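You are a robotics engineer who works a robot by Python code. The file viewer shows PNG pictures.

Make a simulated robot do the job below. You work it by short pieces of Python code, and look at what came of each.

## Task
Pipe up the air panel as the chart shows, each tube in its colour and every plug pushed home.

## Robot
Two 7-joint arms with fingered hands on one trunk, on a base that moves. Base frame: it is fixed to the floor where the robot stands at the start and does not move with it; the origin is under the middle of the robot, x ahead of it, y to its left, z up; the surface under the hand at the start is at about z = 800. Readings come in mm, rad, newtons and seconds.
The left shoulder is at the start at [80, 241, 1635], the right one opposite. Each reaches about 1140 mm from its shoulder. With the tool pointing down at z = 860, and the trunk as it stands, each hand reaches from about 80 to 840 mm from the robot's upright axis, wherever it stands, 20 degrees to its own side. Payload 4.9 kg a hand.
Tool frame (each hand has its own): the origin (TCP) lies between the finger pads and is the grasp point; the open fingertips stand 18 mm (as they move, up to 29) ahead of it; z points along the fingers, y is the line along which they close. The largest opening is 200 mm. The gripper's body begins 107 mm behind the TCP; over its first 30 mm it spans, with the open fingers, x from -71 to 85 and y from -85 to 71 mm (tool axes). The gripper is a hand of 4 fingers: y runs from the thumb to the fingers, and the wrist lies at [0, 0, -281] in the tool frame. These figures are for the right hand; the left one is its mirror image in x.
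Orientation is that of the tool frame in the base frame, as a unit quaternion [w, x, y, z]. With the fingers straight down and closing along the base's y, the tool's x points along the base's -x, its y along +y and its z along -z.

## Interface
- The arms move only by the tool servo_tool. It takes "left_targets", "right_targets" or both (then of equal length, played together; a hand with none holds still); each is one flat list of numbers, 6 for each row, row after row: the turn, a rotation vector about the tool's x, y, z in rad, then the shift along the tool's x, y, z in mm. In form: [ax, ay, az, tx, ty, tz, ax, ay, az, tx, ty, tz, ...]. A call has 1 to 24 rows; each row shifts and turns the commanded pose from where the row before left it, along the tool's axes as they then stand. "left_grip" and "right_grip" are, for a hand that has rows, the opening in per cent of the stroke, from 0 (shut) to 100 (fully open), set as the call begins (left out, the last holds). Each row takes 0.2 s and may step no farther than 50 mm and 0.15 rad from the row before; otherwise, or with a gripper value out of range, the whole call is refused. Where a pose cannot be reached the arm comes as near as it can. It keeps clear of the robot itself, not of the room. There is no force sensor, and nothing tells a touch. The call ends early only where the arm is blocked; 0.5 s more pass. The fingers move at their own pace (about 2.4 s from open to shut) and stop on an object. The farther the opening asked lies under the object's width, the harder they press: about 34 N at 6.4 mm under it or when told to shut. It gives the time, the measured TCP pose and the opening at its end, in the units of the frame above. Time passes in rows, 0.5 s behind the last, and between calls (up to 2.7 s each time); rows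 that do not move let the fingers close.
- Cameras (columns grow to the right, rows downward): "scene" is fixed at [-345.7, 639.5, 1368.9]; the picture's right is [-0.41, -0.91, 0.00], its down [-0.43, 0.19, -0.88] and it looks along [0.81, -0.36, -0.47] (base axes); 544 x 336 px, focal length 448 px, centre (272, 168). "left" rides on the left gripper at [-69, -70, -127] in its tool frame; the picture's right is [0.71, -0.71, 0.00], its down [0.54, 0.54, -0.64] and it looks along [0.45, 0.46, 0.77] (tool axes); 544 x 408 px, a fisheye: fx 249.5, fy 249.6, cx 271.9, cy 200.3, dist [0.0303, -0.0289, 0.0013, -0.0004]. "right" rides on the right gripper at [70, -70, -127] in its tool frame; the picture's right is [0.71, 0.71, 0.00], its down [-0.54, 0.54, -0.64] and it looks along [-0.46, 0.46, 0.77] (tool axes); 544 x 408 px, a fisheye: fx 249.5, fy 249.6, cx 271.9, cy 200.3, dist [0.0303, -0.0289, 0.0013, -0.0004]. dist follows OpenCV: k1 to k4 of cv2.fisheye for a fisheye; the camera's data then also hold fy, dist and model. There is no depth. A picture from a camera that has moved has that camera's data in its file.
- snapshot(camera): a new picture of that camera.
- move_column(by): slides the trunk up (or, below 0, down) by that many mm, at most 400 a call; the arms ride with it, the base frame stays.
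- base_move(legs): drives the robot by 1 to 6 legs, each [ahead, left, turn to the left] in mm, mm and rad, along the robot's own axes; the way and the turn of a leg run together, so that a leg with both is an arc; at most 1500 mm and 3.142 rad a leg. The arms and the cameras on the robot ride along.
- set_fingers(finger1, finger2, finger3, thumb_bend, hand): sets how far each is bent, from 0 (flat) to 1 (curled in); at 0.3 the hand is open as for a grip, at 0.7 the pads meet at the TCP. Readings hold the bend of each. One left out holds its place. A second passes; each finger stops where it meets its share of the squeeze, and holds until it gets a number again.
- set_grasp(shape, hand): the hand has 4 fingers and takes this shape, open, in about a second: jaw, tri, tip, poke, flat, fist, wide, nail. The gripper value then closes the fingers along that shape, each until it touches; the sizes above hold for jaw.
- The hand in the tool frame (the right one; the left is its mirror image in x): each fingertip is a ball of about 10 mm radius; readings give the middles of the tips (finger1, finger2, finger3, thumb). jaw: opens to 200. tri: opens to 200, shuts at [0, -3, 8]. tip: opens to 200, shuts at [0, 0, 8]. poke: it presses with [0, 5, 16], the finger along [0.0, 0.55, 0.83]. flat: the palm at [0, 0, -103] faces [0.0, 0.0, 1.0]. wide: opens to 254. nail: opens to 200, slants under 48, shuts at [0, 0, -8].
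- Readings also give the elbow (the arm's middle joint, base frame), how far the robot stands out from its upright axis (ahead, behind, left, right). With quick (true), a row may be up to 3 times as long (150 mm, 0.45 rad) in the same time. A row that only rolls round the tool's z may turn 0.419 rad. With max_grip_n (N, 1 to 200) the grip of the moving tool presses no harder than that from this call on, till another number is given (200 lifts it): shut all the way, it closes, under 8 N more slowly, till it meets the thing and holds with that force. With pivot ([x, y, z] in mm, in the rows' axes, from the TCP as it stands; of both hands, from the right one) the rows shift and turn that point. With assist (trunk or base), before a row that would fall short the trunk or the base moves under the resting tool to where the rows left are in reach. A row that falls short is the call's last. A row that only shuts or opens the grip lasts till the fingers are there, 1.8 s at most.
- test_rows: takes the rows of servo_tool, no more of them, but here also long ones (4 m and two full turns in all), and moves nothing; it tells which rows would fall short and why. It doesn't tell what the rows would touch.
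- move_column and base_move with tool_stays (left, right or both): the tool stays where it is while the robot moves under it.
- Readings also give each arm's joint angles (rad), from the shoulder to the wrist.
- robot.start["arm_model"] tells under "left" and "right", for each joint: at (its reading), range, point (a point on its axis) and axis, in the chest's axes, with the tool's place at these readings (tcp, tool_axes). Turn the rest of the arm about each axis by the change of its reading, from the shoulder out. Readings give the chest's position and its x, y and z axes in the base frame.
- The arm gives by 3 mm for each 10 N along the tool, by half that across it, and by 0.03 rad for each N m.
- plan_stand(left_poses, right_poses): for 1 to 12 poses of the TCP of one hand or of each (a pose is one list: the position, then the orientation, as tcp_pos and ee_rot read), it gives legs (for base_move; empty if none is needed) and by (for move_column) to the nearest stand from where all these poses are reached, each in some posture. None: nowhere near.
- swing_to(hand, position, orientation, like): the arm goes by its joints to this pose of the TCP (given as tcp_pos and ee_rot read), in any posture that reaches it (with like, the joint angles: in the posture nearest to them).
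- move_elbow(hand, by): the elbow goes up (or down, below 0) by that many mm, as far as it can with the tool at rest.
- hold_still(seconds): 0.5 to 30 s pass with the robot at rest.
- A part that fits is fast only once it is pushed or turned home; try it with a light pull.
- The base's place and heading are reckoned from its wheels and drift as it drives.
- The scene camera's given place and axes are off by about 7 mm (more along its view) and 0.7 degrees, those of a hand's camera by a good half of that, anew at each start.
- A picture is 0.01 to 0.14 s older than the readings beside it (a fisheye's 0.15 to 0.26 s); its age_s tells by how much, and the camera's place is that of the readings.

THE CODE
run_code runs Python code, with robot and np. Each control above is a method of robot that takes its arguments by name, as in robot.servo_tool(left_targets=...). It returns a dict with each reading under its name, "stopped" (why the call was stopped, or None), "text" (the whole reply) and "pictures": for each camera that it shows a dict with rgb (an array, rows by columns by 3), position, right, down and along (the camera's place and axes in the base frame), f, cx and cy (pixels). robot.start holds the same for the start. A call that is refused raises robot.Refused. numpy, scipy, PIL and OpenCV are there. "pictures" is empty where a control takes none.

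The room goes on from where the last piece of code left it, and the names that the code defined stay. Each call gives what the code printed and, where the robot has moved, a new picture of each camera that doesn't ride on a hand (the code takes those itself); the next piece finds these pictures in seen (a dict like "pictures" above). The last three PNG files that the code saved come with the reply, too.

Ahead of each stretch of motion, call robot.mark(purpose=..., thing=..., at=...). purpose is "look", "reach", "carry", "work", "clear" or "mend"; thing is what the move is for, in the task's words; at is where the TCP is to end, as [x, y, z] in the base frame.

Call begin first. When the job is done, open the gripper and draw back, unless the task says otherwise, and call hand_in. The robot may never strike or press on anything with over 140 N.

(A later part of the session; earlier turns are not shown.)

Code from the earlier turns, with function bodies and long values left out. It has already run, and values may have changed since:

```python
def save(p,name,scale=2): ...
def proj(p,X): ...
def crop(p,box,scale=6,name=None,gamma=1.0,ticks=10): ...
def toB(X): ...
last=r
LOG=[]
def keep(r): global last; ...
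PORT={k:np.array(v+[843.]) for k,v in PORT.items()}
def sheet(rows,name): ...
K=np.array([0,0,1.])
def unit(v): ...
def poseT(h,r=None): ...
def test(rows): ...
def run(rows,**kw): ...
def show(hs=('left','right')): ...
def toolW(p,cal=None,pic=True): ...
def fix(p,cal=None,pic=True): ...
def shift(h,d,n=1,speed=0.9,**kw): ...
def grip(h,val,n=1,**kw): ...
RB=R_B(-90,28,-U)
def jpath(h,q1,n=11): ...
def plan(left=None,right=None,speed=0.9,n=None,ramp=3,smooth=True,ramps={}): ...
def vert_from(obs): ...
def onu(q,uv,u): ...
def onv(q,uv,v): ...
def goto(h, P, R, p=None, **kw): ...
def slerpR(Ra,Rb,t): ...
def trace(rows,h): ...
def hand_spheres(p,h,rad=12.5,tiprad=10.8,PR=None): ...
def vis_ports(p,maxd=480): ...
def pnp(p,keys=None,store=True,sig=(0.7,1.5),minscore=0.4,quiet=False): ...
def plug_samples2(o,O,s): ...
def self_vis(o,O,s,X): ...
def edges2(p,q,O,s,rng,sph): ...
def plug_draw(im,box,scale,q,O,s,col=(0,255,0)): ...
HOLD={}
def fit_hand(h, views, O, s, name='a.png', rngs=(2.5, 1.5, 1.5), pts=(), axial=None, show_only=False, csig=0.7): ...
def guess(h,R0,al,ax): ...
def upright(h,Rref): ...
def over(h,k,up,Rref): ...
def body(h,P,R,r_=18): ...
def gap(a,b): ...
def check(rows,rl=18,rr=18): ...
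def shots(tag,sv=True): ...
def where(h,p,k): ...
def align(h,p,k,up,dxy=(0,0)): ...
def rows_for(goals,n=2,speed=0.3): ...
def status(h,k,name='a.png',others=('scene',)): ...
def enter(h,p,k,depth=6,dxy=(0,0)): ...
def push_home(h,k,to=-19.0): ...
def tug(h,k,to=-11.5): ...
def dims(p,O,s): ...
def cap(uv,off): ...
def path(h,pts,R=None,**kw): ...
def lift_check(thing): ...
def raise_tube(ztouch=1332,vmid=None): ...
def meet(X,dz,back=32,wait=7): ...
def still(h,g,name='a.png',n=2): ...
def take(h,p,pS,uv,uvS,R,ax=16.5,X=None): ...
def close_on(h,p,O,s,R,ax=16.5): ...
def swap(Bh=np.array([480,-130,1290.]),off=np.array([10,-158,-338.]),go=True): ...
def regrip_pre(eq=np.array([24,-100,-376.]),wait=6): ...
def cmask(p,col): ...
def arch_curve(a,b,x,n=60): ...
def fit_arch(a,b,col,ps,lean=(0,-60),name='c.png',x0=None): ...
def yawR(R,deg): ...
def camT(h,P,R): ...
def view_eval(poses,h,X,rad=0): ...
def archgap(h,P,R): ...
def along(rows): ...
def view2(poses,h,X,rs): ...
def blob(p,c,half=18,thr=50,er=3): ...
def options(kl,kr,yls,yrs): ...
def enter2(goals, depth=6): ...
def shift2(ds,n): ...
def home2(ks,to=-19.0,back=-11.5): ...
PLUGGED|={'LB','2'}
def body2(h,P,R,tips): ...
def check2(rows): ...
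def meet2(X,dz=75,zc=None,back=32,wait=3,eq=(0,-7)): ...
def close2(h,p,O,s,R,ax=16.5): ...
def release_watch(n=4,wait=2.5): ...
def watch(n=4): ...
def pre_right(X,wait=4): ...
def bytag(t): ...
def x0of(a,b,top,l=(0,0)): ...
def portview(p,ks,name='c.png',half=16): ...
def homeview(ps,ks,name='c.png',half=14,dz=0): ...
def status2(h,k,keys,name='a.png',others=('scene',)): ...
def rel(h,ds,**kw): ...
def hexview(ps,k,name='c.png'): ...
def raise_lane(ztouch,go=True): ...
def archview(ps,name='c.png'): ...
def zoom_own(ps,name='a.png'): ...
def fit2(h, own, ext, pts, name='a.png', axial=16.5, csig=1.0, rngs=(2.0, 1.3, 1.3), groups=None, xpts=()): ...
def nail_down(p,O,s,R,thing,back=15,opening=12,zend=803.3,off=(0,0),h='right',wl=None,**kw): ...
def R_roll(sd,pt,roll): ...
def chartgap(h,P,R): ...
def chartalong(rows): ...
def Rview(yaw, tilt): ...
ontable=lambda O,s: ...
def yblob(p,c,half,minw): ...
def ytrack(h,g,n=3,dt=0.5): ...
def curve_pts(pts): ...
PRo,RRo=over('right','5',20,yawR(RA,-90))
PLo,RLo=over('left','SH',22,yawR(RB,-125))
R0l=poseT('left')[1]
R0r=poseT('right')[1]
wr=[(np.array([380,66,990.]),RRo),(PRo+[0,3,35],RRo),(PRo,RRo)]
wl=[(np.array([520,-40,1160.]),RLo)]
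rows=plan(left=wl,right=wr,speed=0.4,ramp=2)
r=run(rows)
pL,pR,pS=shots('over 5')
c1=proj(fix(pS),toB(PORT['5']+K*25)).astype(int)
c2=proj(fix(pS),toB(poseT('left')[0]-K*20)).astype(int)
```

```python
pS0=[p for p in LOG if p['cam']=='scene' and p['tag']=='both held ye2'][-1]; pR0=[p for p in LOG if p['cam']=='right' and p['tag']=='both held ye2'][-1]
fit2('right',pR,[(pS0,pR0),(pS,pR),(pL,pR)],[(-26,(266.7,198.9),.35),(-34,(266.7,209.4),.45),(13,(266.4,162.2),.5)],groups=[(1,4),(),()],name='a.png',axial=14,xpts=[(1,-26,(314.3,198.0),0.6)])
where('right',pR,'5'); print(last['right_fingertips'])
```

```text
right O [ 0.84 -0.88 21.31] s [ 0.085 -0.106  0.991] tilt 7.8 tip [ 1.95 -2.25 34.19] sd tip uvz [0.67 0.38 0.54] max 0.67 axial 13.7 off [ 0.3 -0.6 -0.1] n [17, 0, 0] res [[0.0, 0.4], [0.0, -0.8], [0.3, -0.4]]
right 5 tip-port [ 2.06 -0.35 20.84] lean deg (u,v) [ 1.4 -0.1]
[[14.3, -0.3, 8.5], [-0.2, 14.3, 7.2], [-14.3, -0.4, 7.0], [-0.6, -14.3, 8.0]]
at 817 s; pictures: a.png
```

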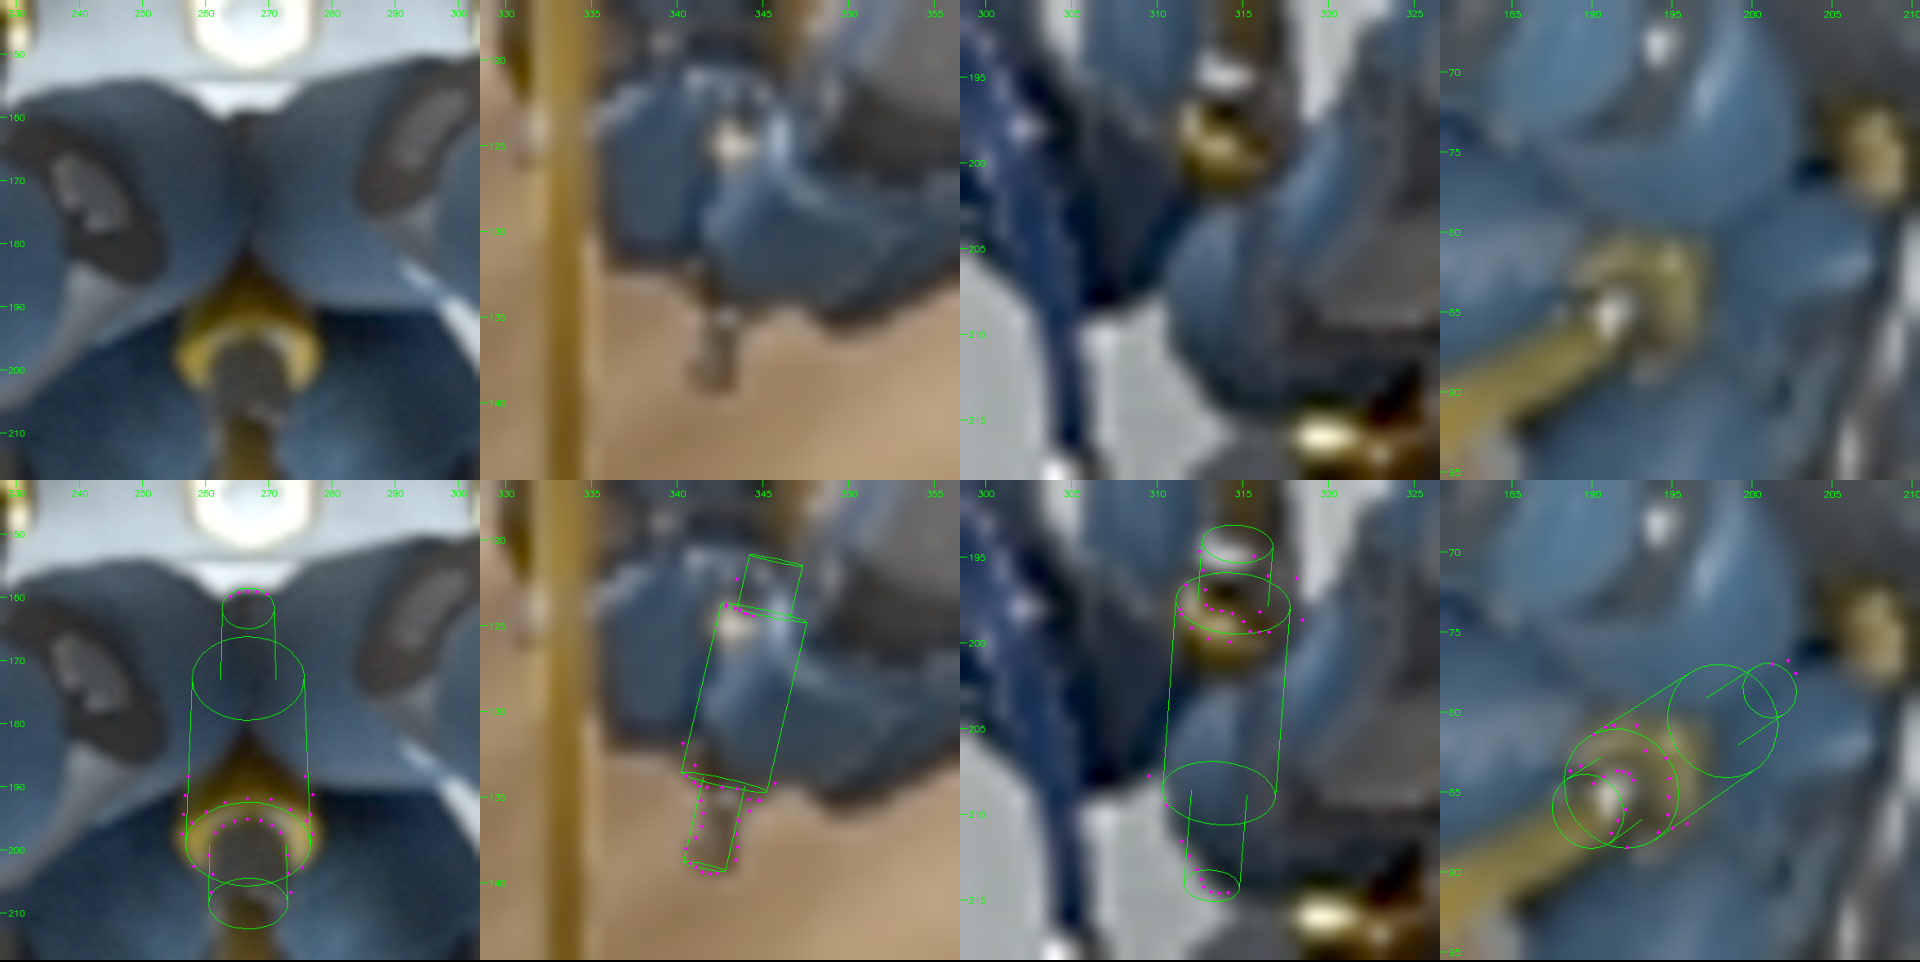

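```python
old=[p for p in LOG if p['cam']=='scene' and p['tag']=='above 5'][-1]
for nm,p in(('now',pS),('old',old)):
    a=np.asarray(p['rgb']).astype(int); print(nm,list(range(308,319)))
    for y in range(208,218): print(y,' '.join('%3d,%3d'%(a[y,x,0],a[y,x,2]) for x in range(308,319)))
P,R=toolW(pR); q=fix(pS)
for t in last['right_fingertips']: print(proj(q,P+R@np.array(t)).round(1))
print(448*10/np.linalg.norm(P-q['position']))
```

```text
now [308, 309, 310, 311, 312, 313, 314, 315, 316, 317, 318]
208   7, 16  31, 41  64, 80  32, 58  28, 60  27, 61  25, 54  21, 41  31, 43  28, 36  20, 28
209  62, 69 106,114 130,142  42, 62  22, 49  23, 53  21, 48  22, 42  29, 40  33, 40  20, 24
210 138,145 135,142 126,136  37, 52  16, 37  19, 44  17, 40  23, 42  29, 41  32, 38  17, 20
211 128,136 126,134 137,145  49, 61  11, 27  13, 32  13, 32  18, 35  25, 37  24, 32  20, 25
212 125,134 125,133 132,140 104,114  36, 47  11, 24  14, 29  16, 31  16, 30  24, 35  22, 31
213 123,132 121,130 127,136 135,144  88, 96  19, 27   4, 15  13, 25  13, 27  16, 29   8, 18
214 126,135 124,132 126,134 132,140 121,128  51, 58  11, 18   7, 17   7, 18   9, 18   8, 10
215 120,129 118,126 119,127 121,129 132,140 125,132  63, 70  31, 38  21, 28  21, 22  32, 17
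216 127,136 121,129 122,130 122,129 130,138 139,147  94,102  48, 56  46, 52  44, 42  86, 61
217 128,136 120,128 123,132 126,134 131,140  94,102  48, 57  38, 46  41, 48  43, 43  42, 25
old [308, 309, 310, 311, 312, 313, 314, 315, 316, 317, 318]
208 140,148 140,149 141,149 142,149 140,147 140,148 137,146 135,144 133,141 131,139 131,139
209 140,149 139,148 139,147 137,145 136,144 134,143 134,143 132,140 131,139 130,137 132,140
210 141,150 140,148 140,149 137,144 136,144 134,144 131,141 132,140 131,139 128,136 133,141
211 137,147 134,143 135,144 134,142 133,141 129,138 128,137 128,137 134,143 136,145 138,146
212 136,146 133,143 134,143 133,142 134,142 131,139 130,138 126,134 136,145 140,148  98,102
213 134,144 132,141 132,142 131,140 130,139 132,139 132,140 134,142 138,146  99,104  57, 53
214 135,144 131,140 132,141 130,139 132,141 130,139 132,141 136,145  97,105  54, 56  59, 44
215 128,137 125,133 126,135 124,133 128,138 131,140 135,144  96,106  54, 62  51, 52  59, 38
216 130,139 125,134 124,133 122,132 131,140 134,143  95,104  52, 62  49, 58  51, 52  88, 69
217 132,140 121,131 127,136 127,136 132,142  93,103  49, 59  44, 54  51, 61  51, 56  49, 38
[316.4 207.9]
[307.4 202.8]
[312.7 198.3]
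[321.1 202.9]
5.072262231163945
at 817 s; pictures: none, as the robot has not moved
```

```python
O,s=HOLD['right']; cam=np.array([70,-70,-127.]); HOLD['right']=(O+0.75*unit(cam-O),s); where('right',pR,'5')
r=enter2({'right':(pR,'5')},depth=7); print(r.get('stopped')); show(('right',))
d=status2('right','5',['8'],others=('scene',))
```

```text
right 5 tip-port [ 1.55 -0.36 21.39] lean deg (u,v) [ 1.4 -0.1]
None
right [387.4  55.7 874.6] z [ 0.138  0.012 -0.99 ] x [-0.696  0.713 -0.088] q [-0.925, 0.017, 0.115, 1.569, -0.096, -1.48, 0.04] elb [  65. -250. 1191.] [0.69, 0.69, 0.69, 0.68] [[14.3, -0.3, 8.5], [-0.2, 14.3, 7.2], [-14.3, -0.4, 7.0], [-0.6, -14.3, 8.0]]
t 818.8 base [-49.8 -48.4] 0.0108 chest z 1634.4
right 5 tip-port [ 0.51 -0.01 -4.49] lean deg (u,v) [ 0.1 -0.1]
pnp 620 right [-0.55 -0.1  -0.38] [ 0.1  0.2 -0.3] {'8': 0.07}
right 5 tip-port [-0.04 -0.1  -4.87] lean deg (u,v) [ 0.1 -0.1]
[[14.3, -0.3, 8.5], [-0.2, 14.3, 7.2], [-14.3, -0.4, 7.0], [-0.6, -14.3, 8.0]] 9.8
at 819 s; pictures: scene, a.png
```

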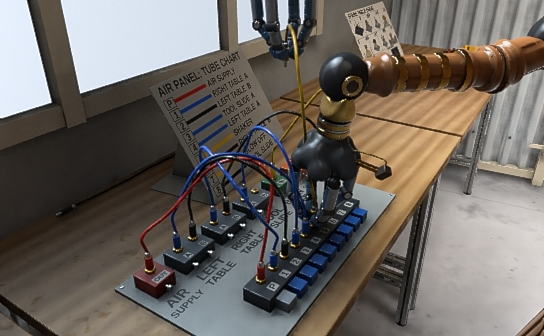

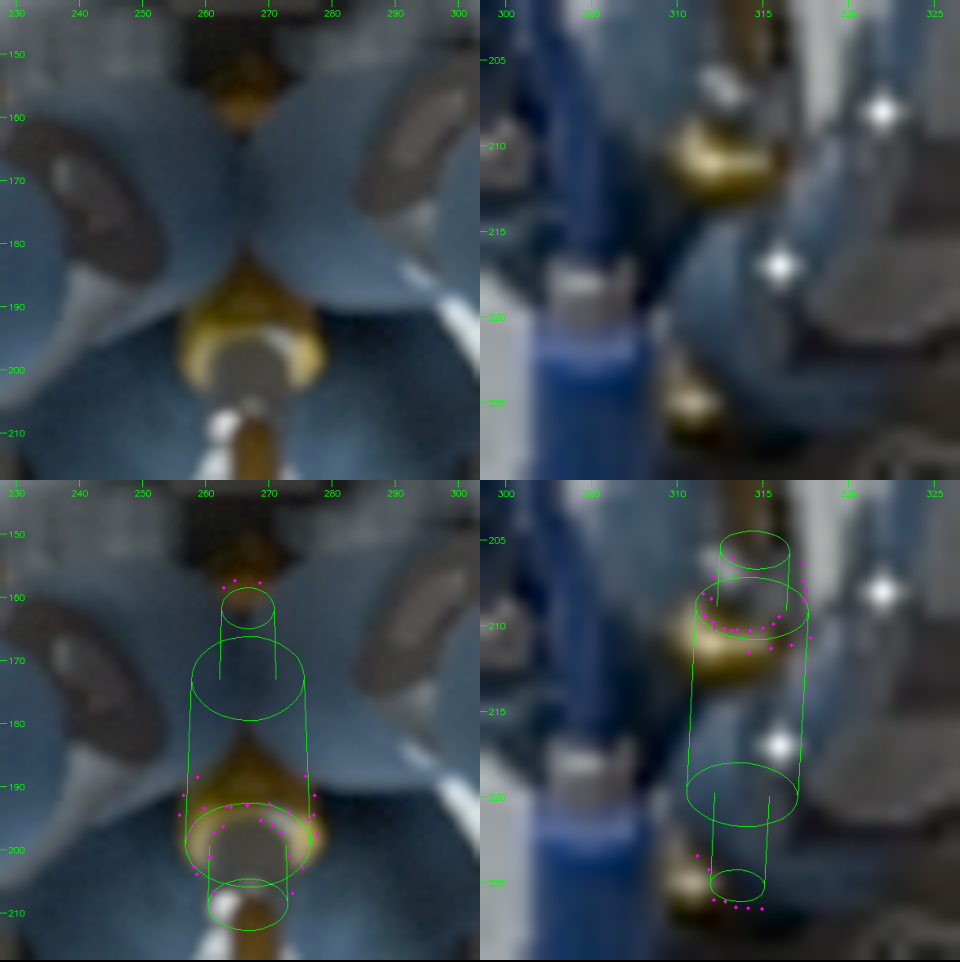

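```python
r=shift('right',[0,0,-13],n=3,max_grip_n=32,right_grip=0); print(r.get('stopped'))
d=status2('right','5',['8'],others=('scene',))
if d[2]<-11:
    r=shift('right',[0,0,10.5],n=2); d=status2('right','5',['8'],name='b.png',others=('scene',))
```

```text
None
right 5 tip-port [  1.45  -0.06 -13.13] lean deg (u,v) [0.1 0. ]
pnp 622 right [-0.91 -0.42 -0.47] [ 0.1  0.2 -0.4] {'8': 0.1}
right 5 tip-port [  0.54  -0.47 -13.59] lean deg (u,v) [0.1 0.1]
[[12.7, 0.0, 7.0], [-0.9, 13.0, 6.2], [-13.6, -0.8, 7.3], [0.6, -13.5, 6.5]] 10.2
right 5 tip-port [  0.46  -0.39 -12.35] lean deg (u,v) [-0.  -0.1]
pnp 624 right [-0.54 -0.11 -0.38] [ 0.1  0.1 -0.3] {'8': 0.07}
right 5 tip-port [ -0.08  -0.49 -12.73] lean deg (u,v) [-0. -0.]
[[12.7, 0.0, 7.0], [-0.9, 13.0, 6.2], [-13.6, -0.8, 7.3], [0.6, -13.5, 6.5]] 10.2
at 821 s; pictures: scene, a.png, b.png
```

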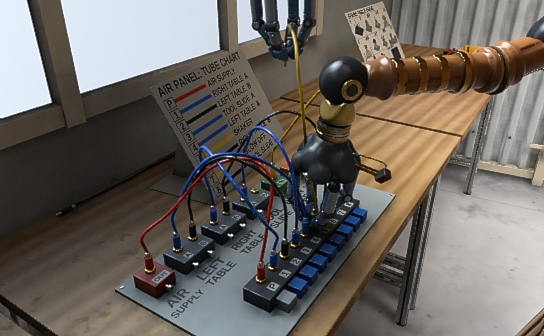

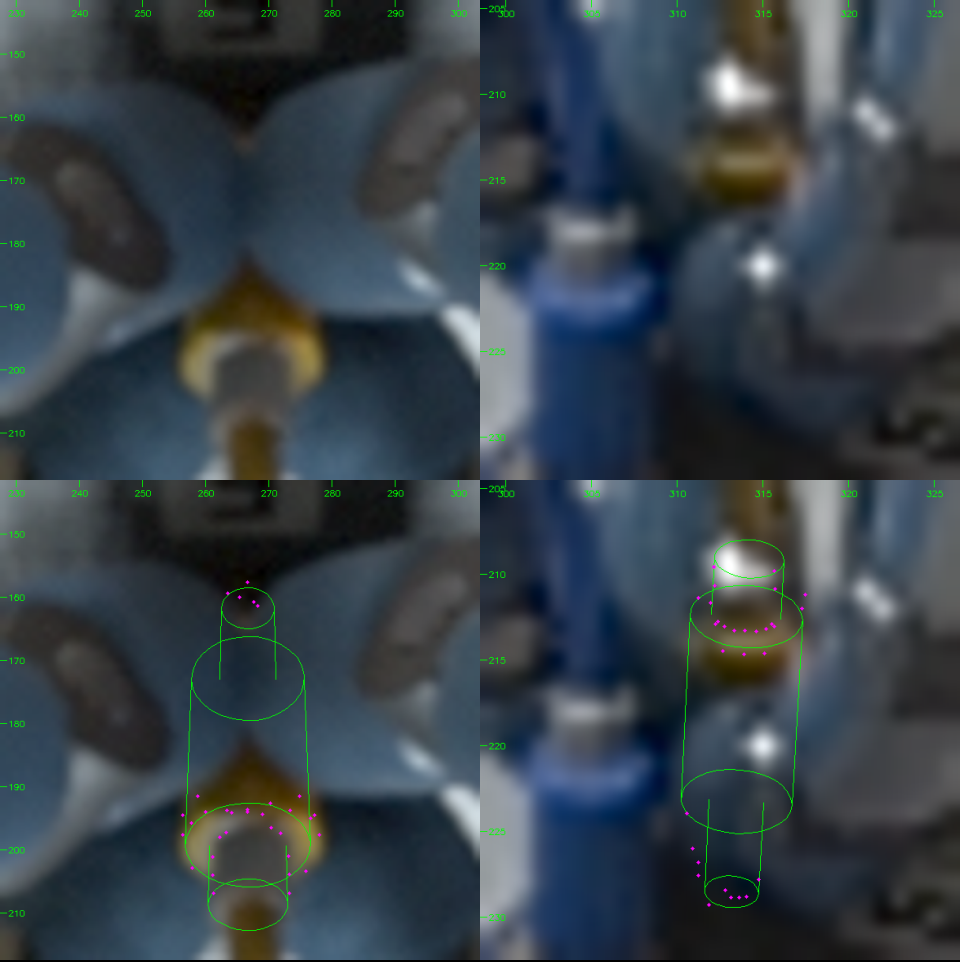

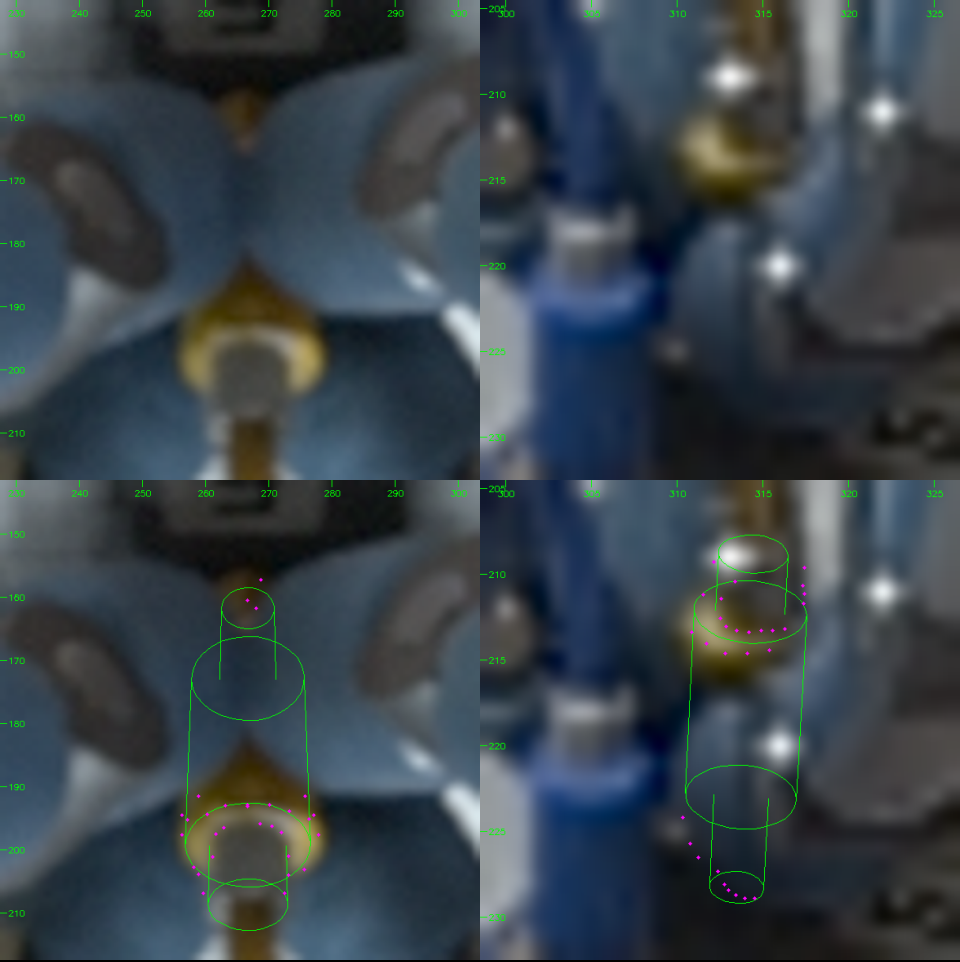

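```python
PLUGGED.add('5')
P1,R1=poseT('right')
robot.mark(purpose="clear",thing="plug in port 5",at=toB([312,62,1030]).round().tolist())
grip('right',19)
wr=[(P1+[0,0,30],R1),(P1+[-2,2,65],R1),(np.array([372,64,990.]),R1),(np.array([312,62,1030.]),R1)]
rows=plan(right=wr,speed=0.5,ramp=2); check(rows,18,30); test(rows)
r=run(rows); print(r.get('stopped')); show()
pL,pR,pS=shots('off 5')
```

```text
dist [325, 289, 258, 245, 260] gap [98, 95, 93, 97, 125]
10 rows; every row is in reach
right fingertips at the last pose, as now bent (base frame): [[204.0, 227.0, 1020.0], [237.0, 248.0, 1025.0], [259.0, 215.0, 1024.0], [226.0, 194.0, 1019.0]]
None
left [ 518.8  -39.5 1160.4] z [-0.116  0.067 -0.991] x [ 0.164 -0.983 -0.085] q [0.428, 1.229, -1.703, 1.761, 1.306, -1.602, -1.613] elb [ 423.  334. 1484.] [0.69, 0.68, 0.69, 0.68] [[-15.2, 0.2, 7.2], [0.5, 13.8, 9.0], [13.7, -0.1, 7.8], [-0.1, -13.2, 8.3]]
right [ 312.9   63.3 1028.9] z [ 0.131  0.01  -0.991] x [-0.698  0.711 -0.085] q [-0.967, -0.035, 0.014, 2.005, -0.11, -1.883, 0.14] elb [  45. -263. 1184.] [0.63, 0.63, 0.63, 0.62] [[27.4, -0.1, 8.3], [-0.3, 27.9, 8.3], [-28.9, -0.6, 8.9], [-0.7, -29.1, 8.3]]
t 824.2 base [-49.8 -48.4] 0.0108 chest z 1635.1
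at 824 s; pictures: scene, left.png, right.png, scene.png
```

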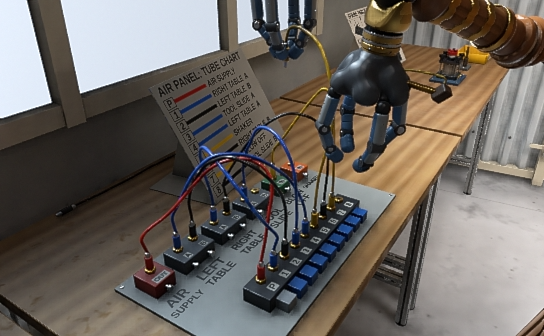

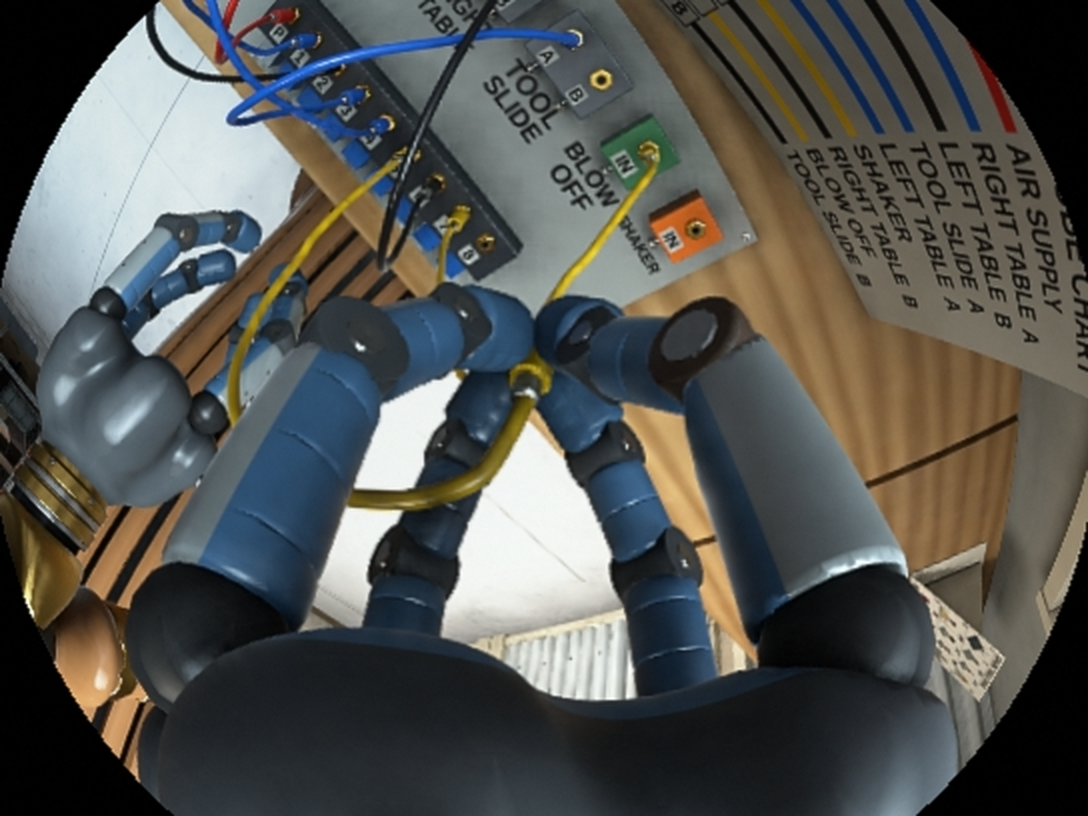

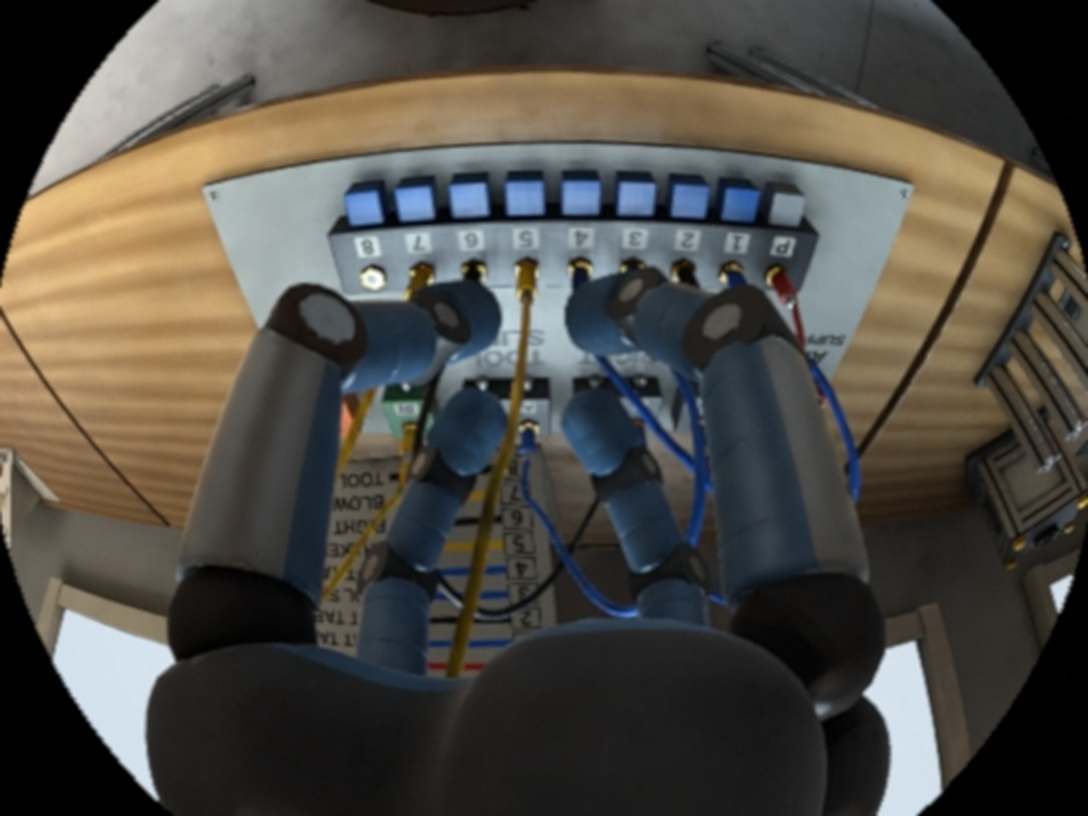

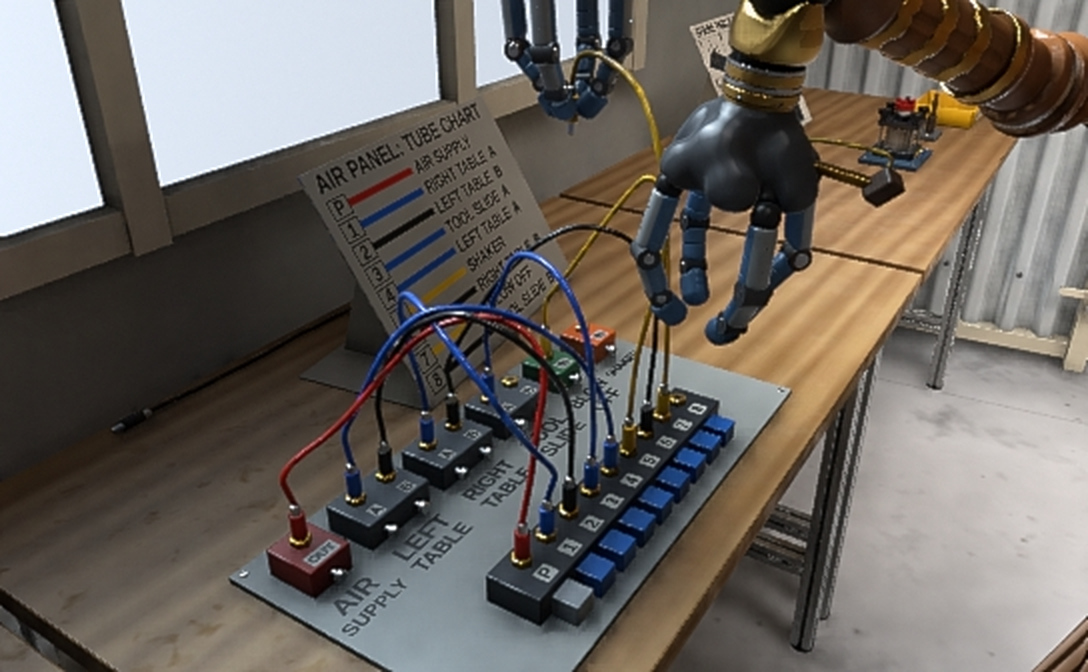

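```python
pnp(pL,keys=['8','TB','SH'],minscore=0.02)
fit2('left',pL,[(pS,pL)],[(-26,(263.7,190.5),.4),(-34,(262.0,199.0),.5)],groups=[(1,4)],name='a.png')
PLo,RLo=over('left','SH',22,yawR(RB,-125)); P1,R1=poseT('right'); Pv=np.array([495,-300,925.]); Rv=Rview(-22,36)
print(view2({'left':(PLo,RLo),'right':(Pv,Rv)},'right',PORT['SH']+K*28,{'left':13,'right':38}))
wl=[(np.array([570,-105,1130.]),RLo),(np.array([590,-150,1030.]),RLo),(PLo+[8,-2,35],RLo),(PLo,RLo)]
wr=[(np.array([290,25,1035.]),R1),(np.array([292,-120,1025.]),R1),(np.array([370,-290,975.]),slerpR(R1,Rv,0.6)),(Pv,Rv)]
rows=plan(left=wl,right=wr,speed=0.8,ramp=3); check(rows,18,38); along(rows); chartalong(rows); test(rows)
```

```text
pnp 626 left [ 0.7   0.4  -0.02] [ 0.9 -0.4  1. ] {'8': 0.23, 'TB': 0.23, 'SH': 0.12}
left O [ 0.34 -0.87 24.74] s [ 0.051 -0.088  0.995] tilt 5.8 tip [ 1.   -2.01 37.67] sd tip uvz [1.02 1.45 0.69] max 1.67 axial 16.7 off [-0.2 -0.3 -0. ] n [17] res [[-0.0, 0.1], [0.1, -0.1]]
(342, 8, [263, 189], 66)
dist [269, 286, 294, 298, 292, 281, 261, 222, 182, 169] gap [136, 154, 161, 171, 181, 180, 166, 127, 88, 71]
left arch gap [87, 90, 96, 97, 96, 87, 66, 48, 36, 30]
right arch gap [57, 74, 77, 102, 139, 177, 199, 203, 200, 200]
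left chart gap [256, 240, 217, 195, 174, 153, 137, 125, 114, 109]
right chart gap [385, 404, 410, 415, 404, 379, 345, 299, 241, 214]
19 rows; every row is in reach
left fingertips at the last pose, as now bent (base frame): [[548.0, 191.0, 899.0], [547.0, 170.0, 897.0], [567.0, 169.0, 896.0], [567.0, 188.0, 896.0]]
right fingertips at the last pose, as now bent (base frame): [[563.0, -2.0, 908.0], [557.0, 30.0, 931.0], [596.0, 38.0, 931.0], [602.0, 5.0, 907.0]]
at 824 s; pictures: scene, a.png
```

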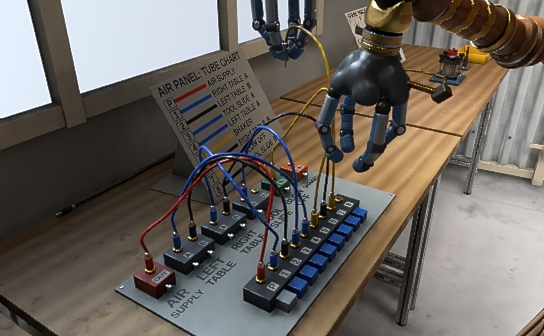

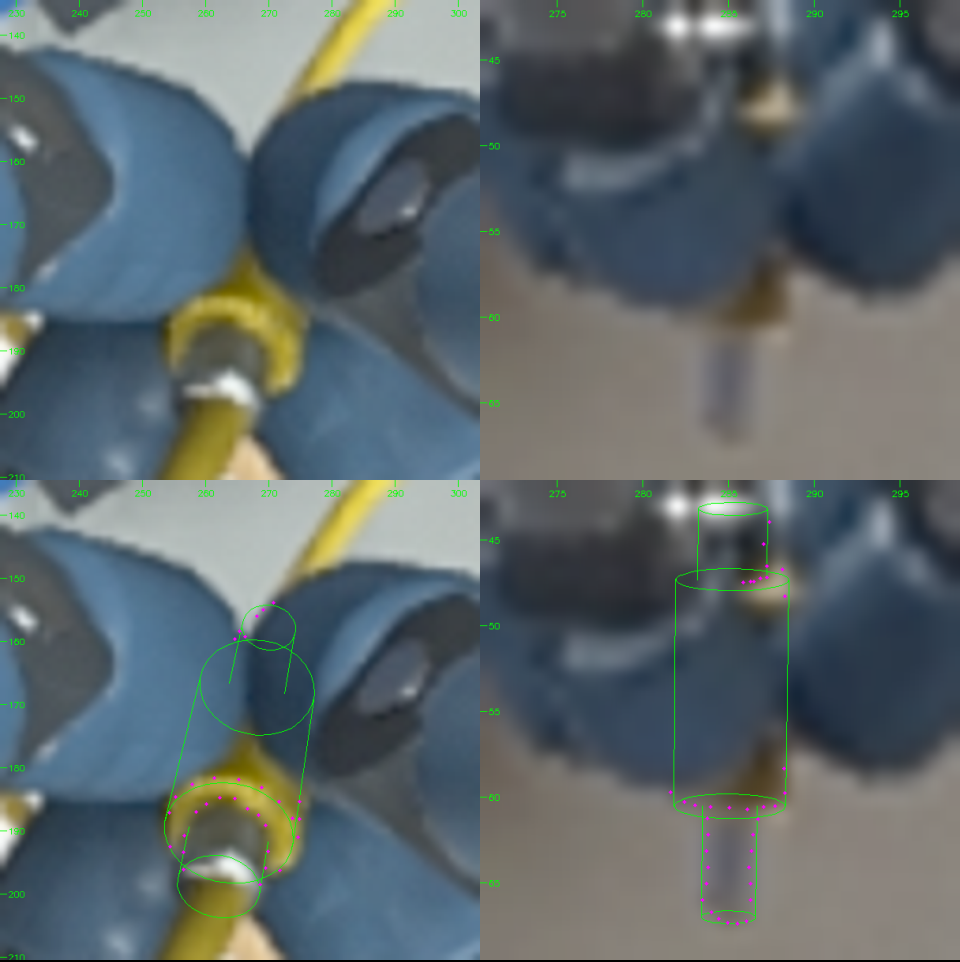

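```python
robot.mark(purpose="carry",thing="yellow plug to SHAKER",at=toB(PLo).round().tolist())
wl=[(np.array([565,-105,1125.]),RLo),(np.array([582,-150,1030.]),RLo),(np.array([578,-150,975.]),RLo)]
rows=plan(left=wl,right=wr,speed=0.8,ramp=3); check(rows,18,38)
r=run(rows,right_grip=26); print(r.get('stopped')); show()
pL,pR,pS=shots('above SH')
```

```text
dist [268, 280, 284, 292, 291, 283, 266, 232, 193, 178] gap [134, 147, 149, 161, 174, 180, 173, 145, 104, 89]
None
left [ 578.4 -150.4  974. ] z [-0.094  0.041 -0.995] x [ 0.165 -0.985 -0.056] q [0.059, 1.045, -1.7, 1.119, 1.203, -1.318, -1.833] elb [ 410.  178. 1406.] [0.69, 0.68, 0.69, 0.68] [[-14.0, 0.1, 7.1], [0.5, 13.8, 9.0], [13.7, -0.1, 7.8], [-0.1, -13.2, 8.3]]
right [ 493.9 -300.8  925.2] z [ 0.216  0.543 -0.811] x [-0.87  -0.269 -0.412] q [-1.52, -0.728, 1.096, 1.651, 1.21, -0.939, -1.847] elb [  56. -574. 1288.] [0.6, 0.6, 0.6, 0.6] [[36.2, -0.3, 8.4], [0.0, 34.5, 7.7], [-35.0, 0.2, 8.1], [-0.2, -34.5, 7.9]]
t 829.2 base [-49.8 -48.4] 0.0108 chest z 1633.7
at 829 s; pictures: scene, left.png, right.png, scene.png
```

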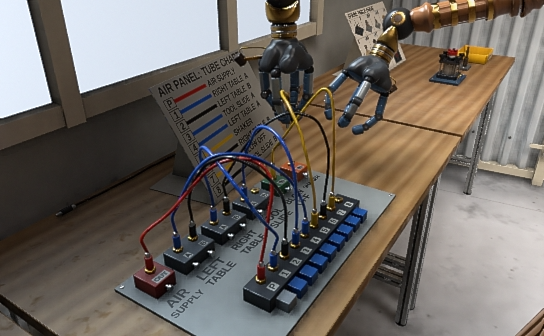

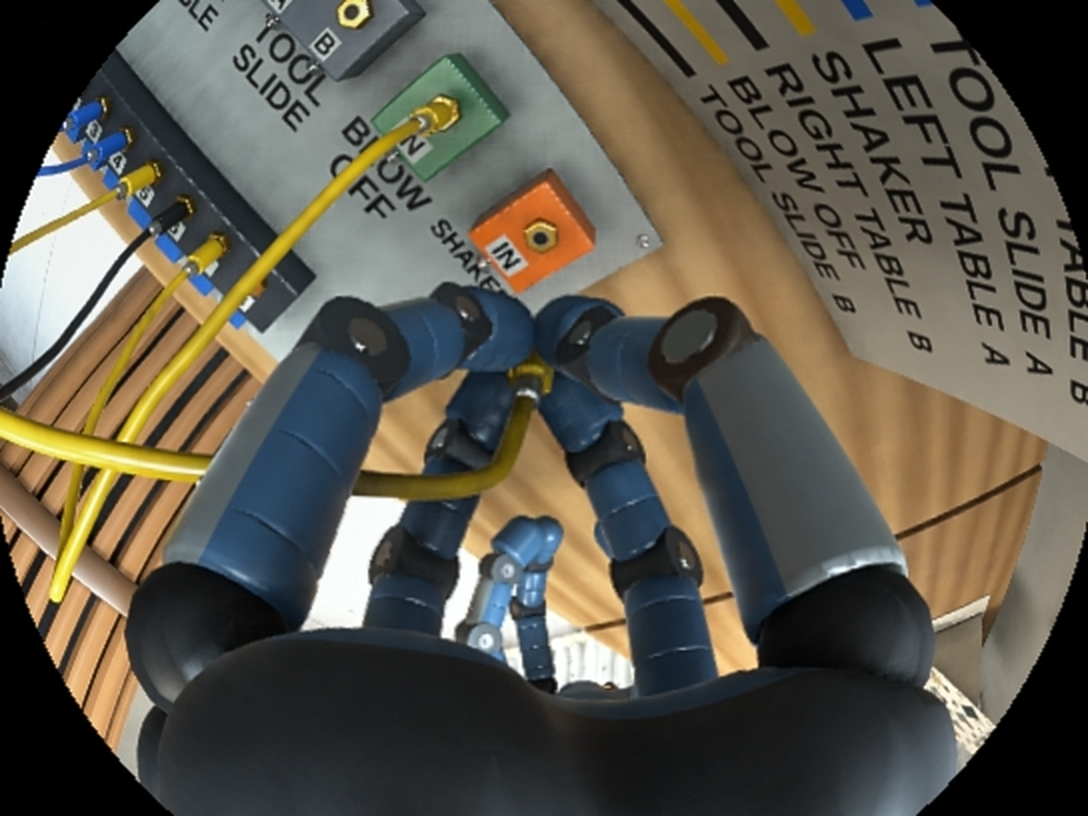

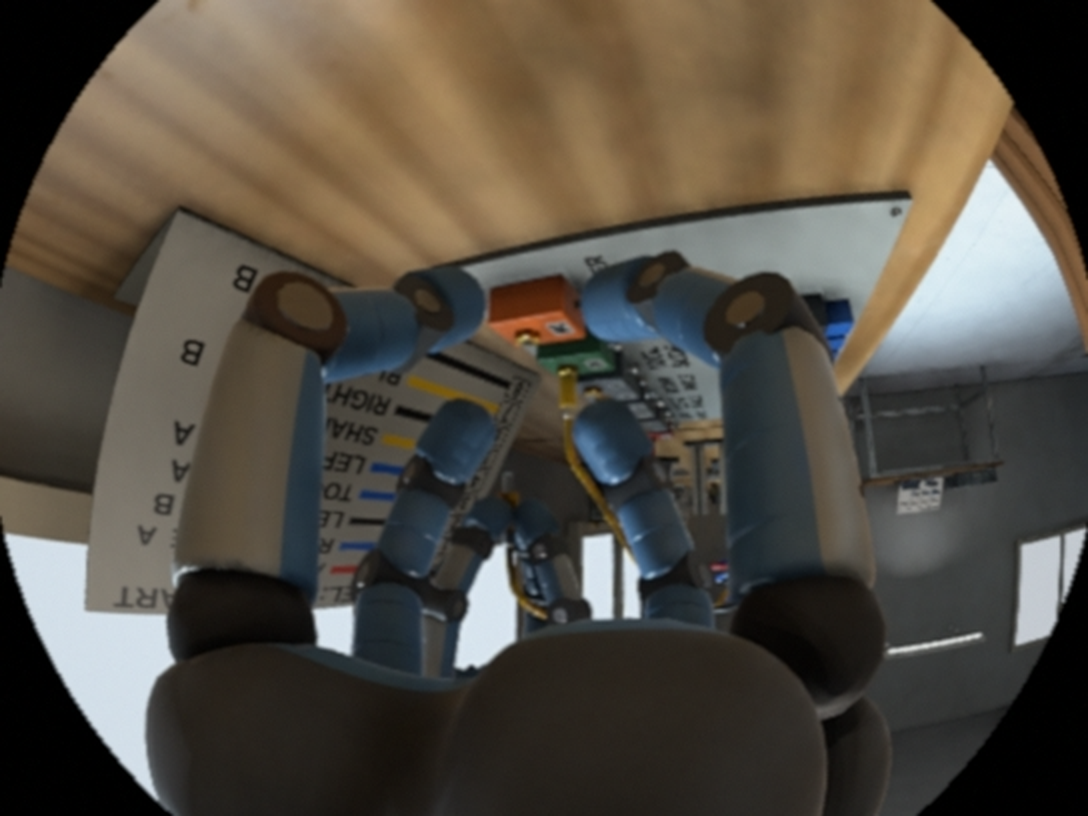

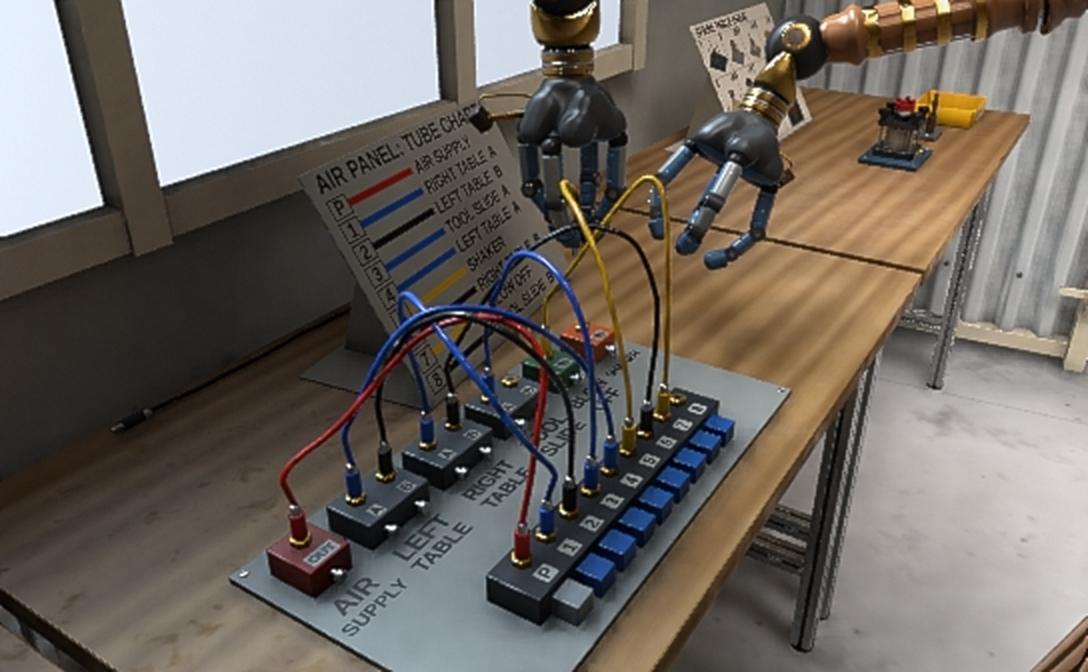

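```python
r=run(plan(left=[(PLo+[4,-1,30],RLo),(PLo,RLo)],speed=0.35,ramp=2)); print(r.get('stopped')); keep(robot.hold_still(seconds=0.5)); show(('left',))
pL,pR,pS=shots('over SH',sv=False)
pnp(pL,keys=['8','TB','SH'],minscore=0.02); pnp(pR,keys=['SH','TB'],minscore=0.02)
c1=proj(fix(pS),toB(PORT['SH']+K*25)).astype(int); c2=proj(fix(pR),toB(PORT['SH']+K*25)).astype(int)
sheet([[crop(pS,(c1[0]-14,c1[1]-21,c1[0]+14,c1[1]+21),22,None,0.55,ticks=2),crop(pR,(c2[0]-14,c2[1]-21,c2[0]+14,c2[1]+21),22,None,0.55,ticks=2),crop(pL,(249,170,279,212),22,None,0.5,ticks=2)]],'b.png')
hexview([pL,pR,pS],'SH',name='c.png'); save(pS,'scene.png')
```

```text
None
left [ 568.3 -147.   906.8] z [-0.094  0.033 -0.995] x [ 0.165 -0.985 -0.049] q [0.0, 0.969, -1.712, 0.972, 1.183, -1.213, -1.89] elb [ 390.  160. 1378.] [0.69, 0.68, 0.69, 0.68] [[-14.0, 0.1, 7.1], [-1.5, 13.3, 9.4], [13.7, -0.1, 7.8], [-0.1, -13.2, 8.3]]
t 831.3 base [-49.8 -48.4] 0.0108 chest z 1633.9
pnp 632 left [0.32 1.17 0.11] [ 0.7 -0.1 -1. ] {'8': 0.85, 'TB': 0.23, 'SH': 0.3}
pnp 633 right [ 0.12 -0.1  -0.11] [-0.1 -0.1 -0.1] {'SH': 0.03}
at 831 s; pictures: scene, b.png, c.png, scene.png
```

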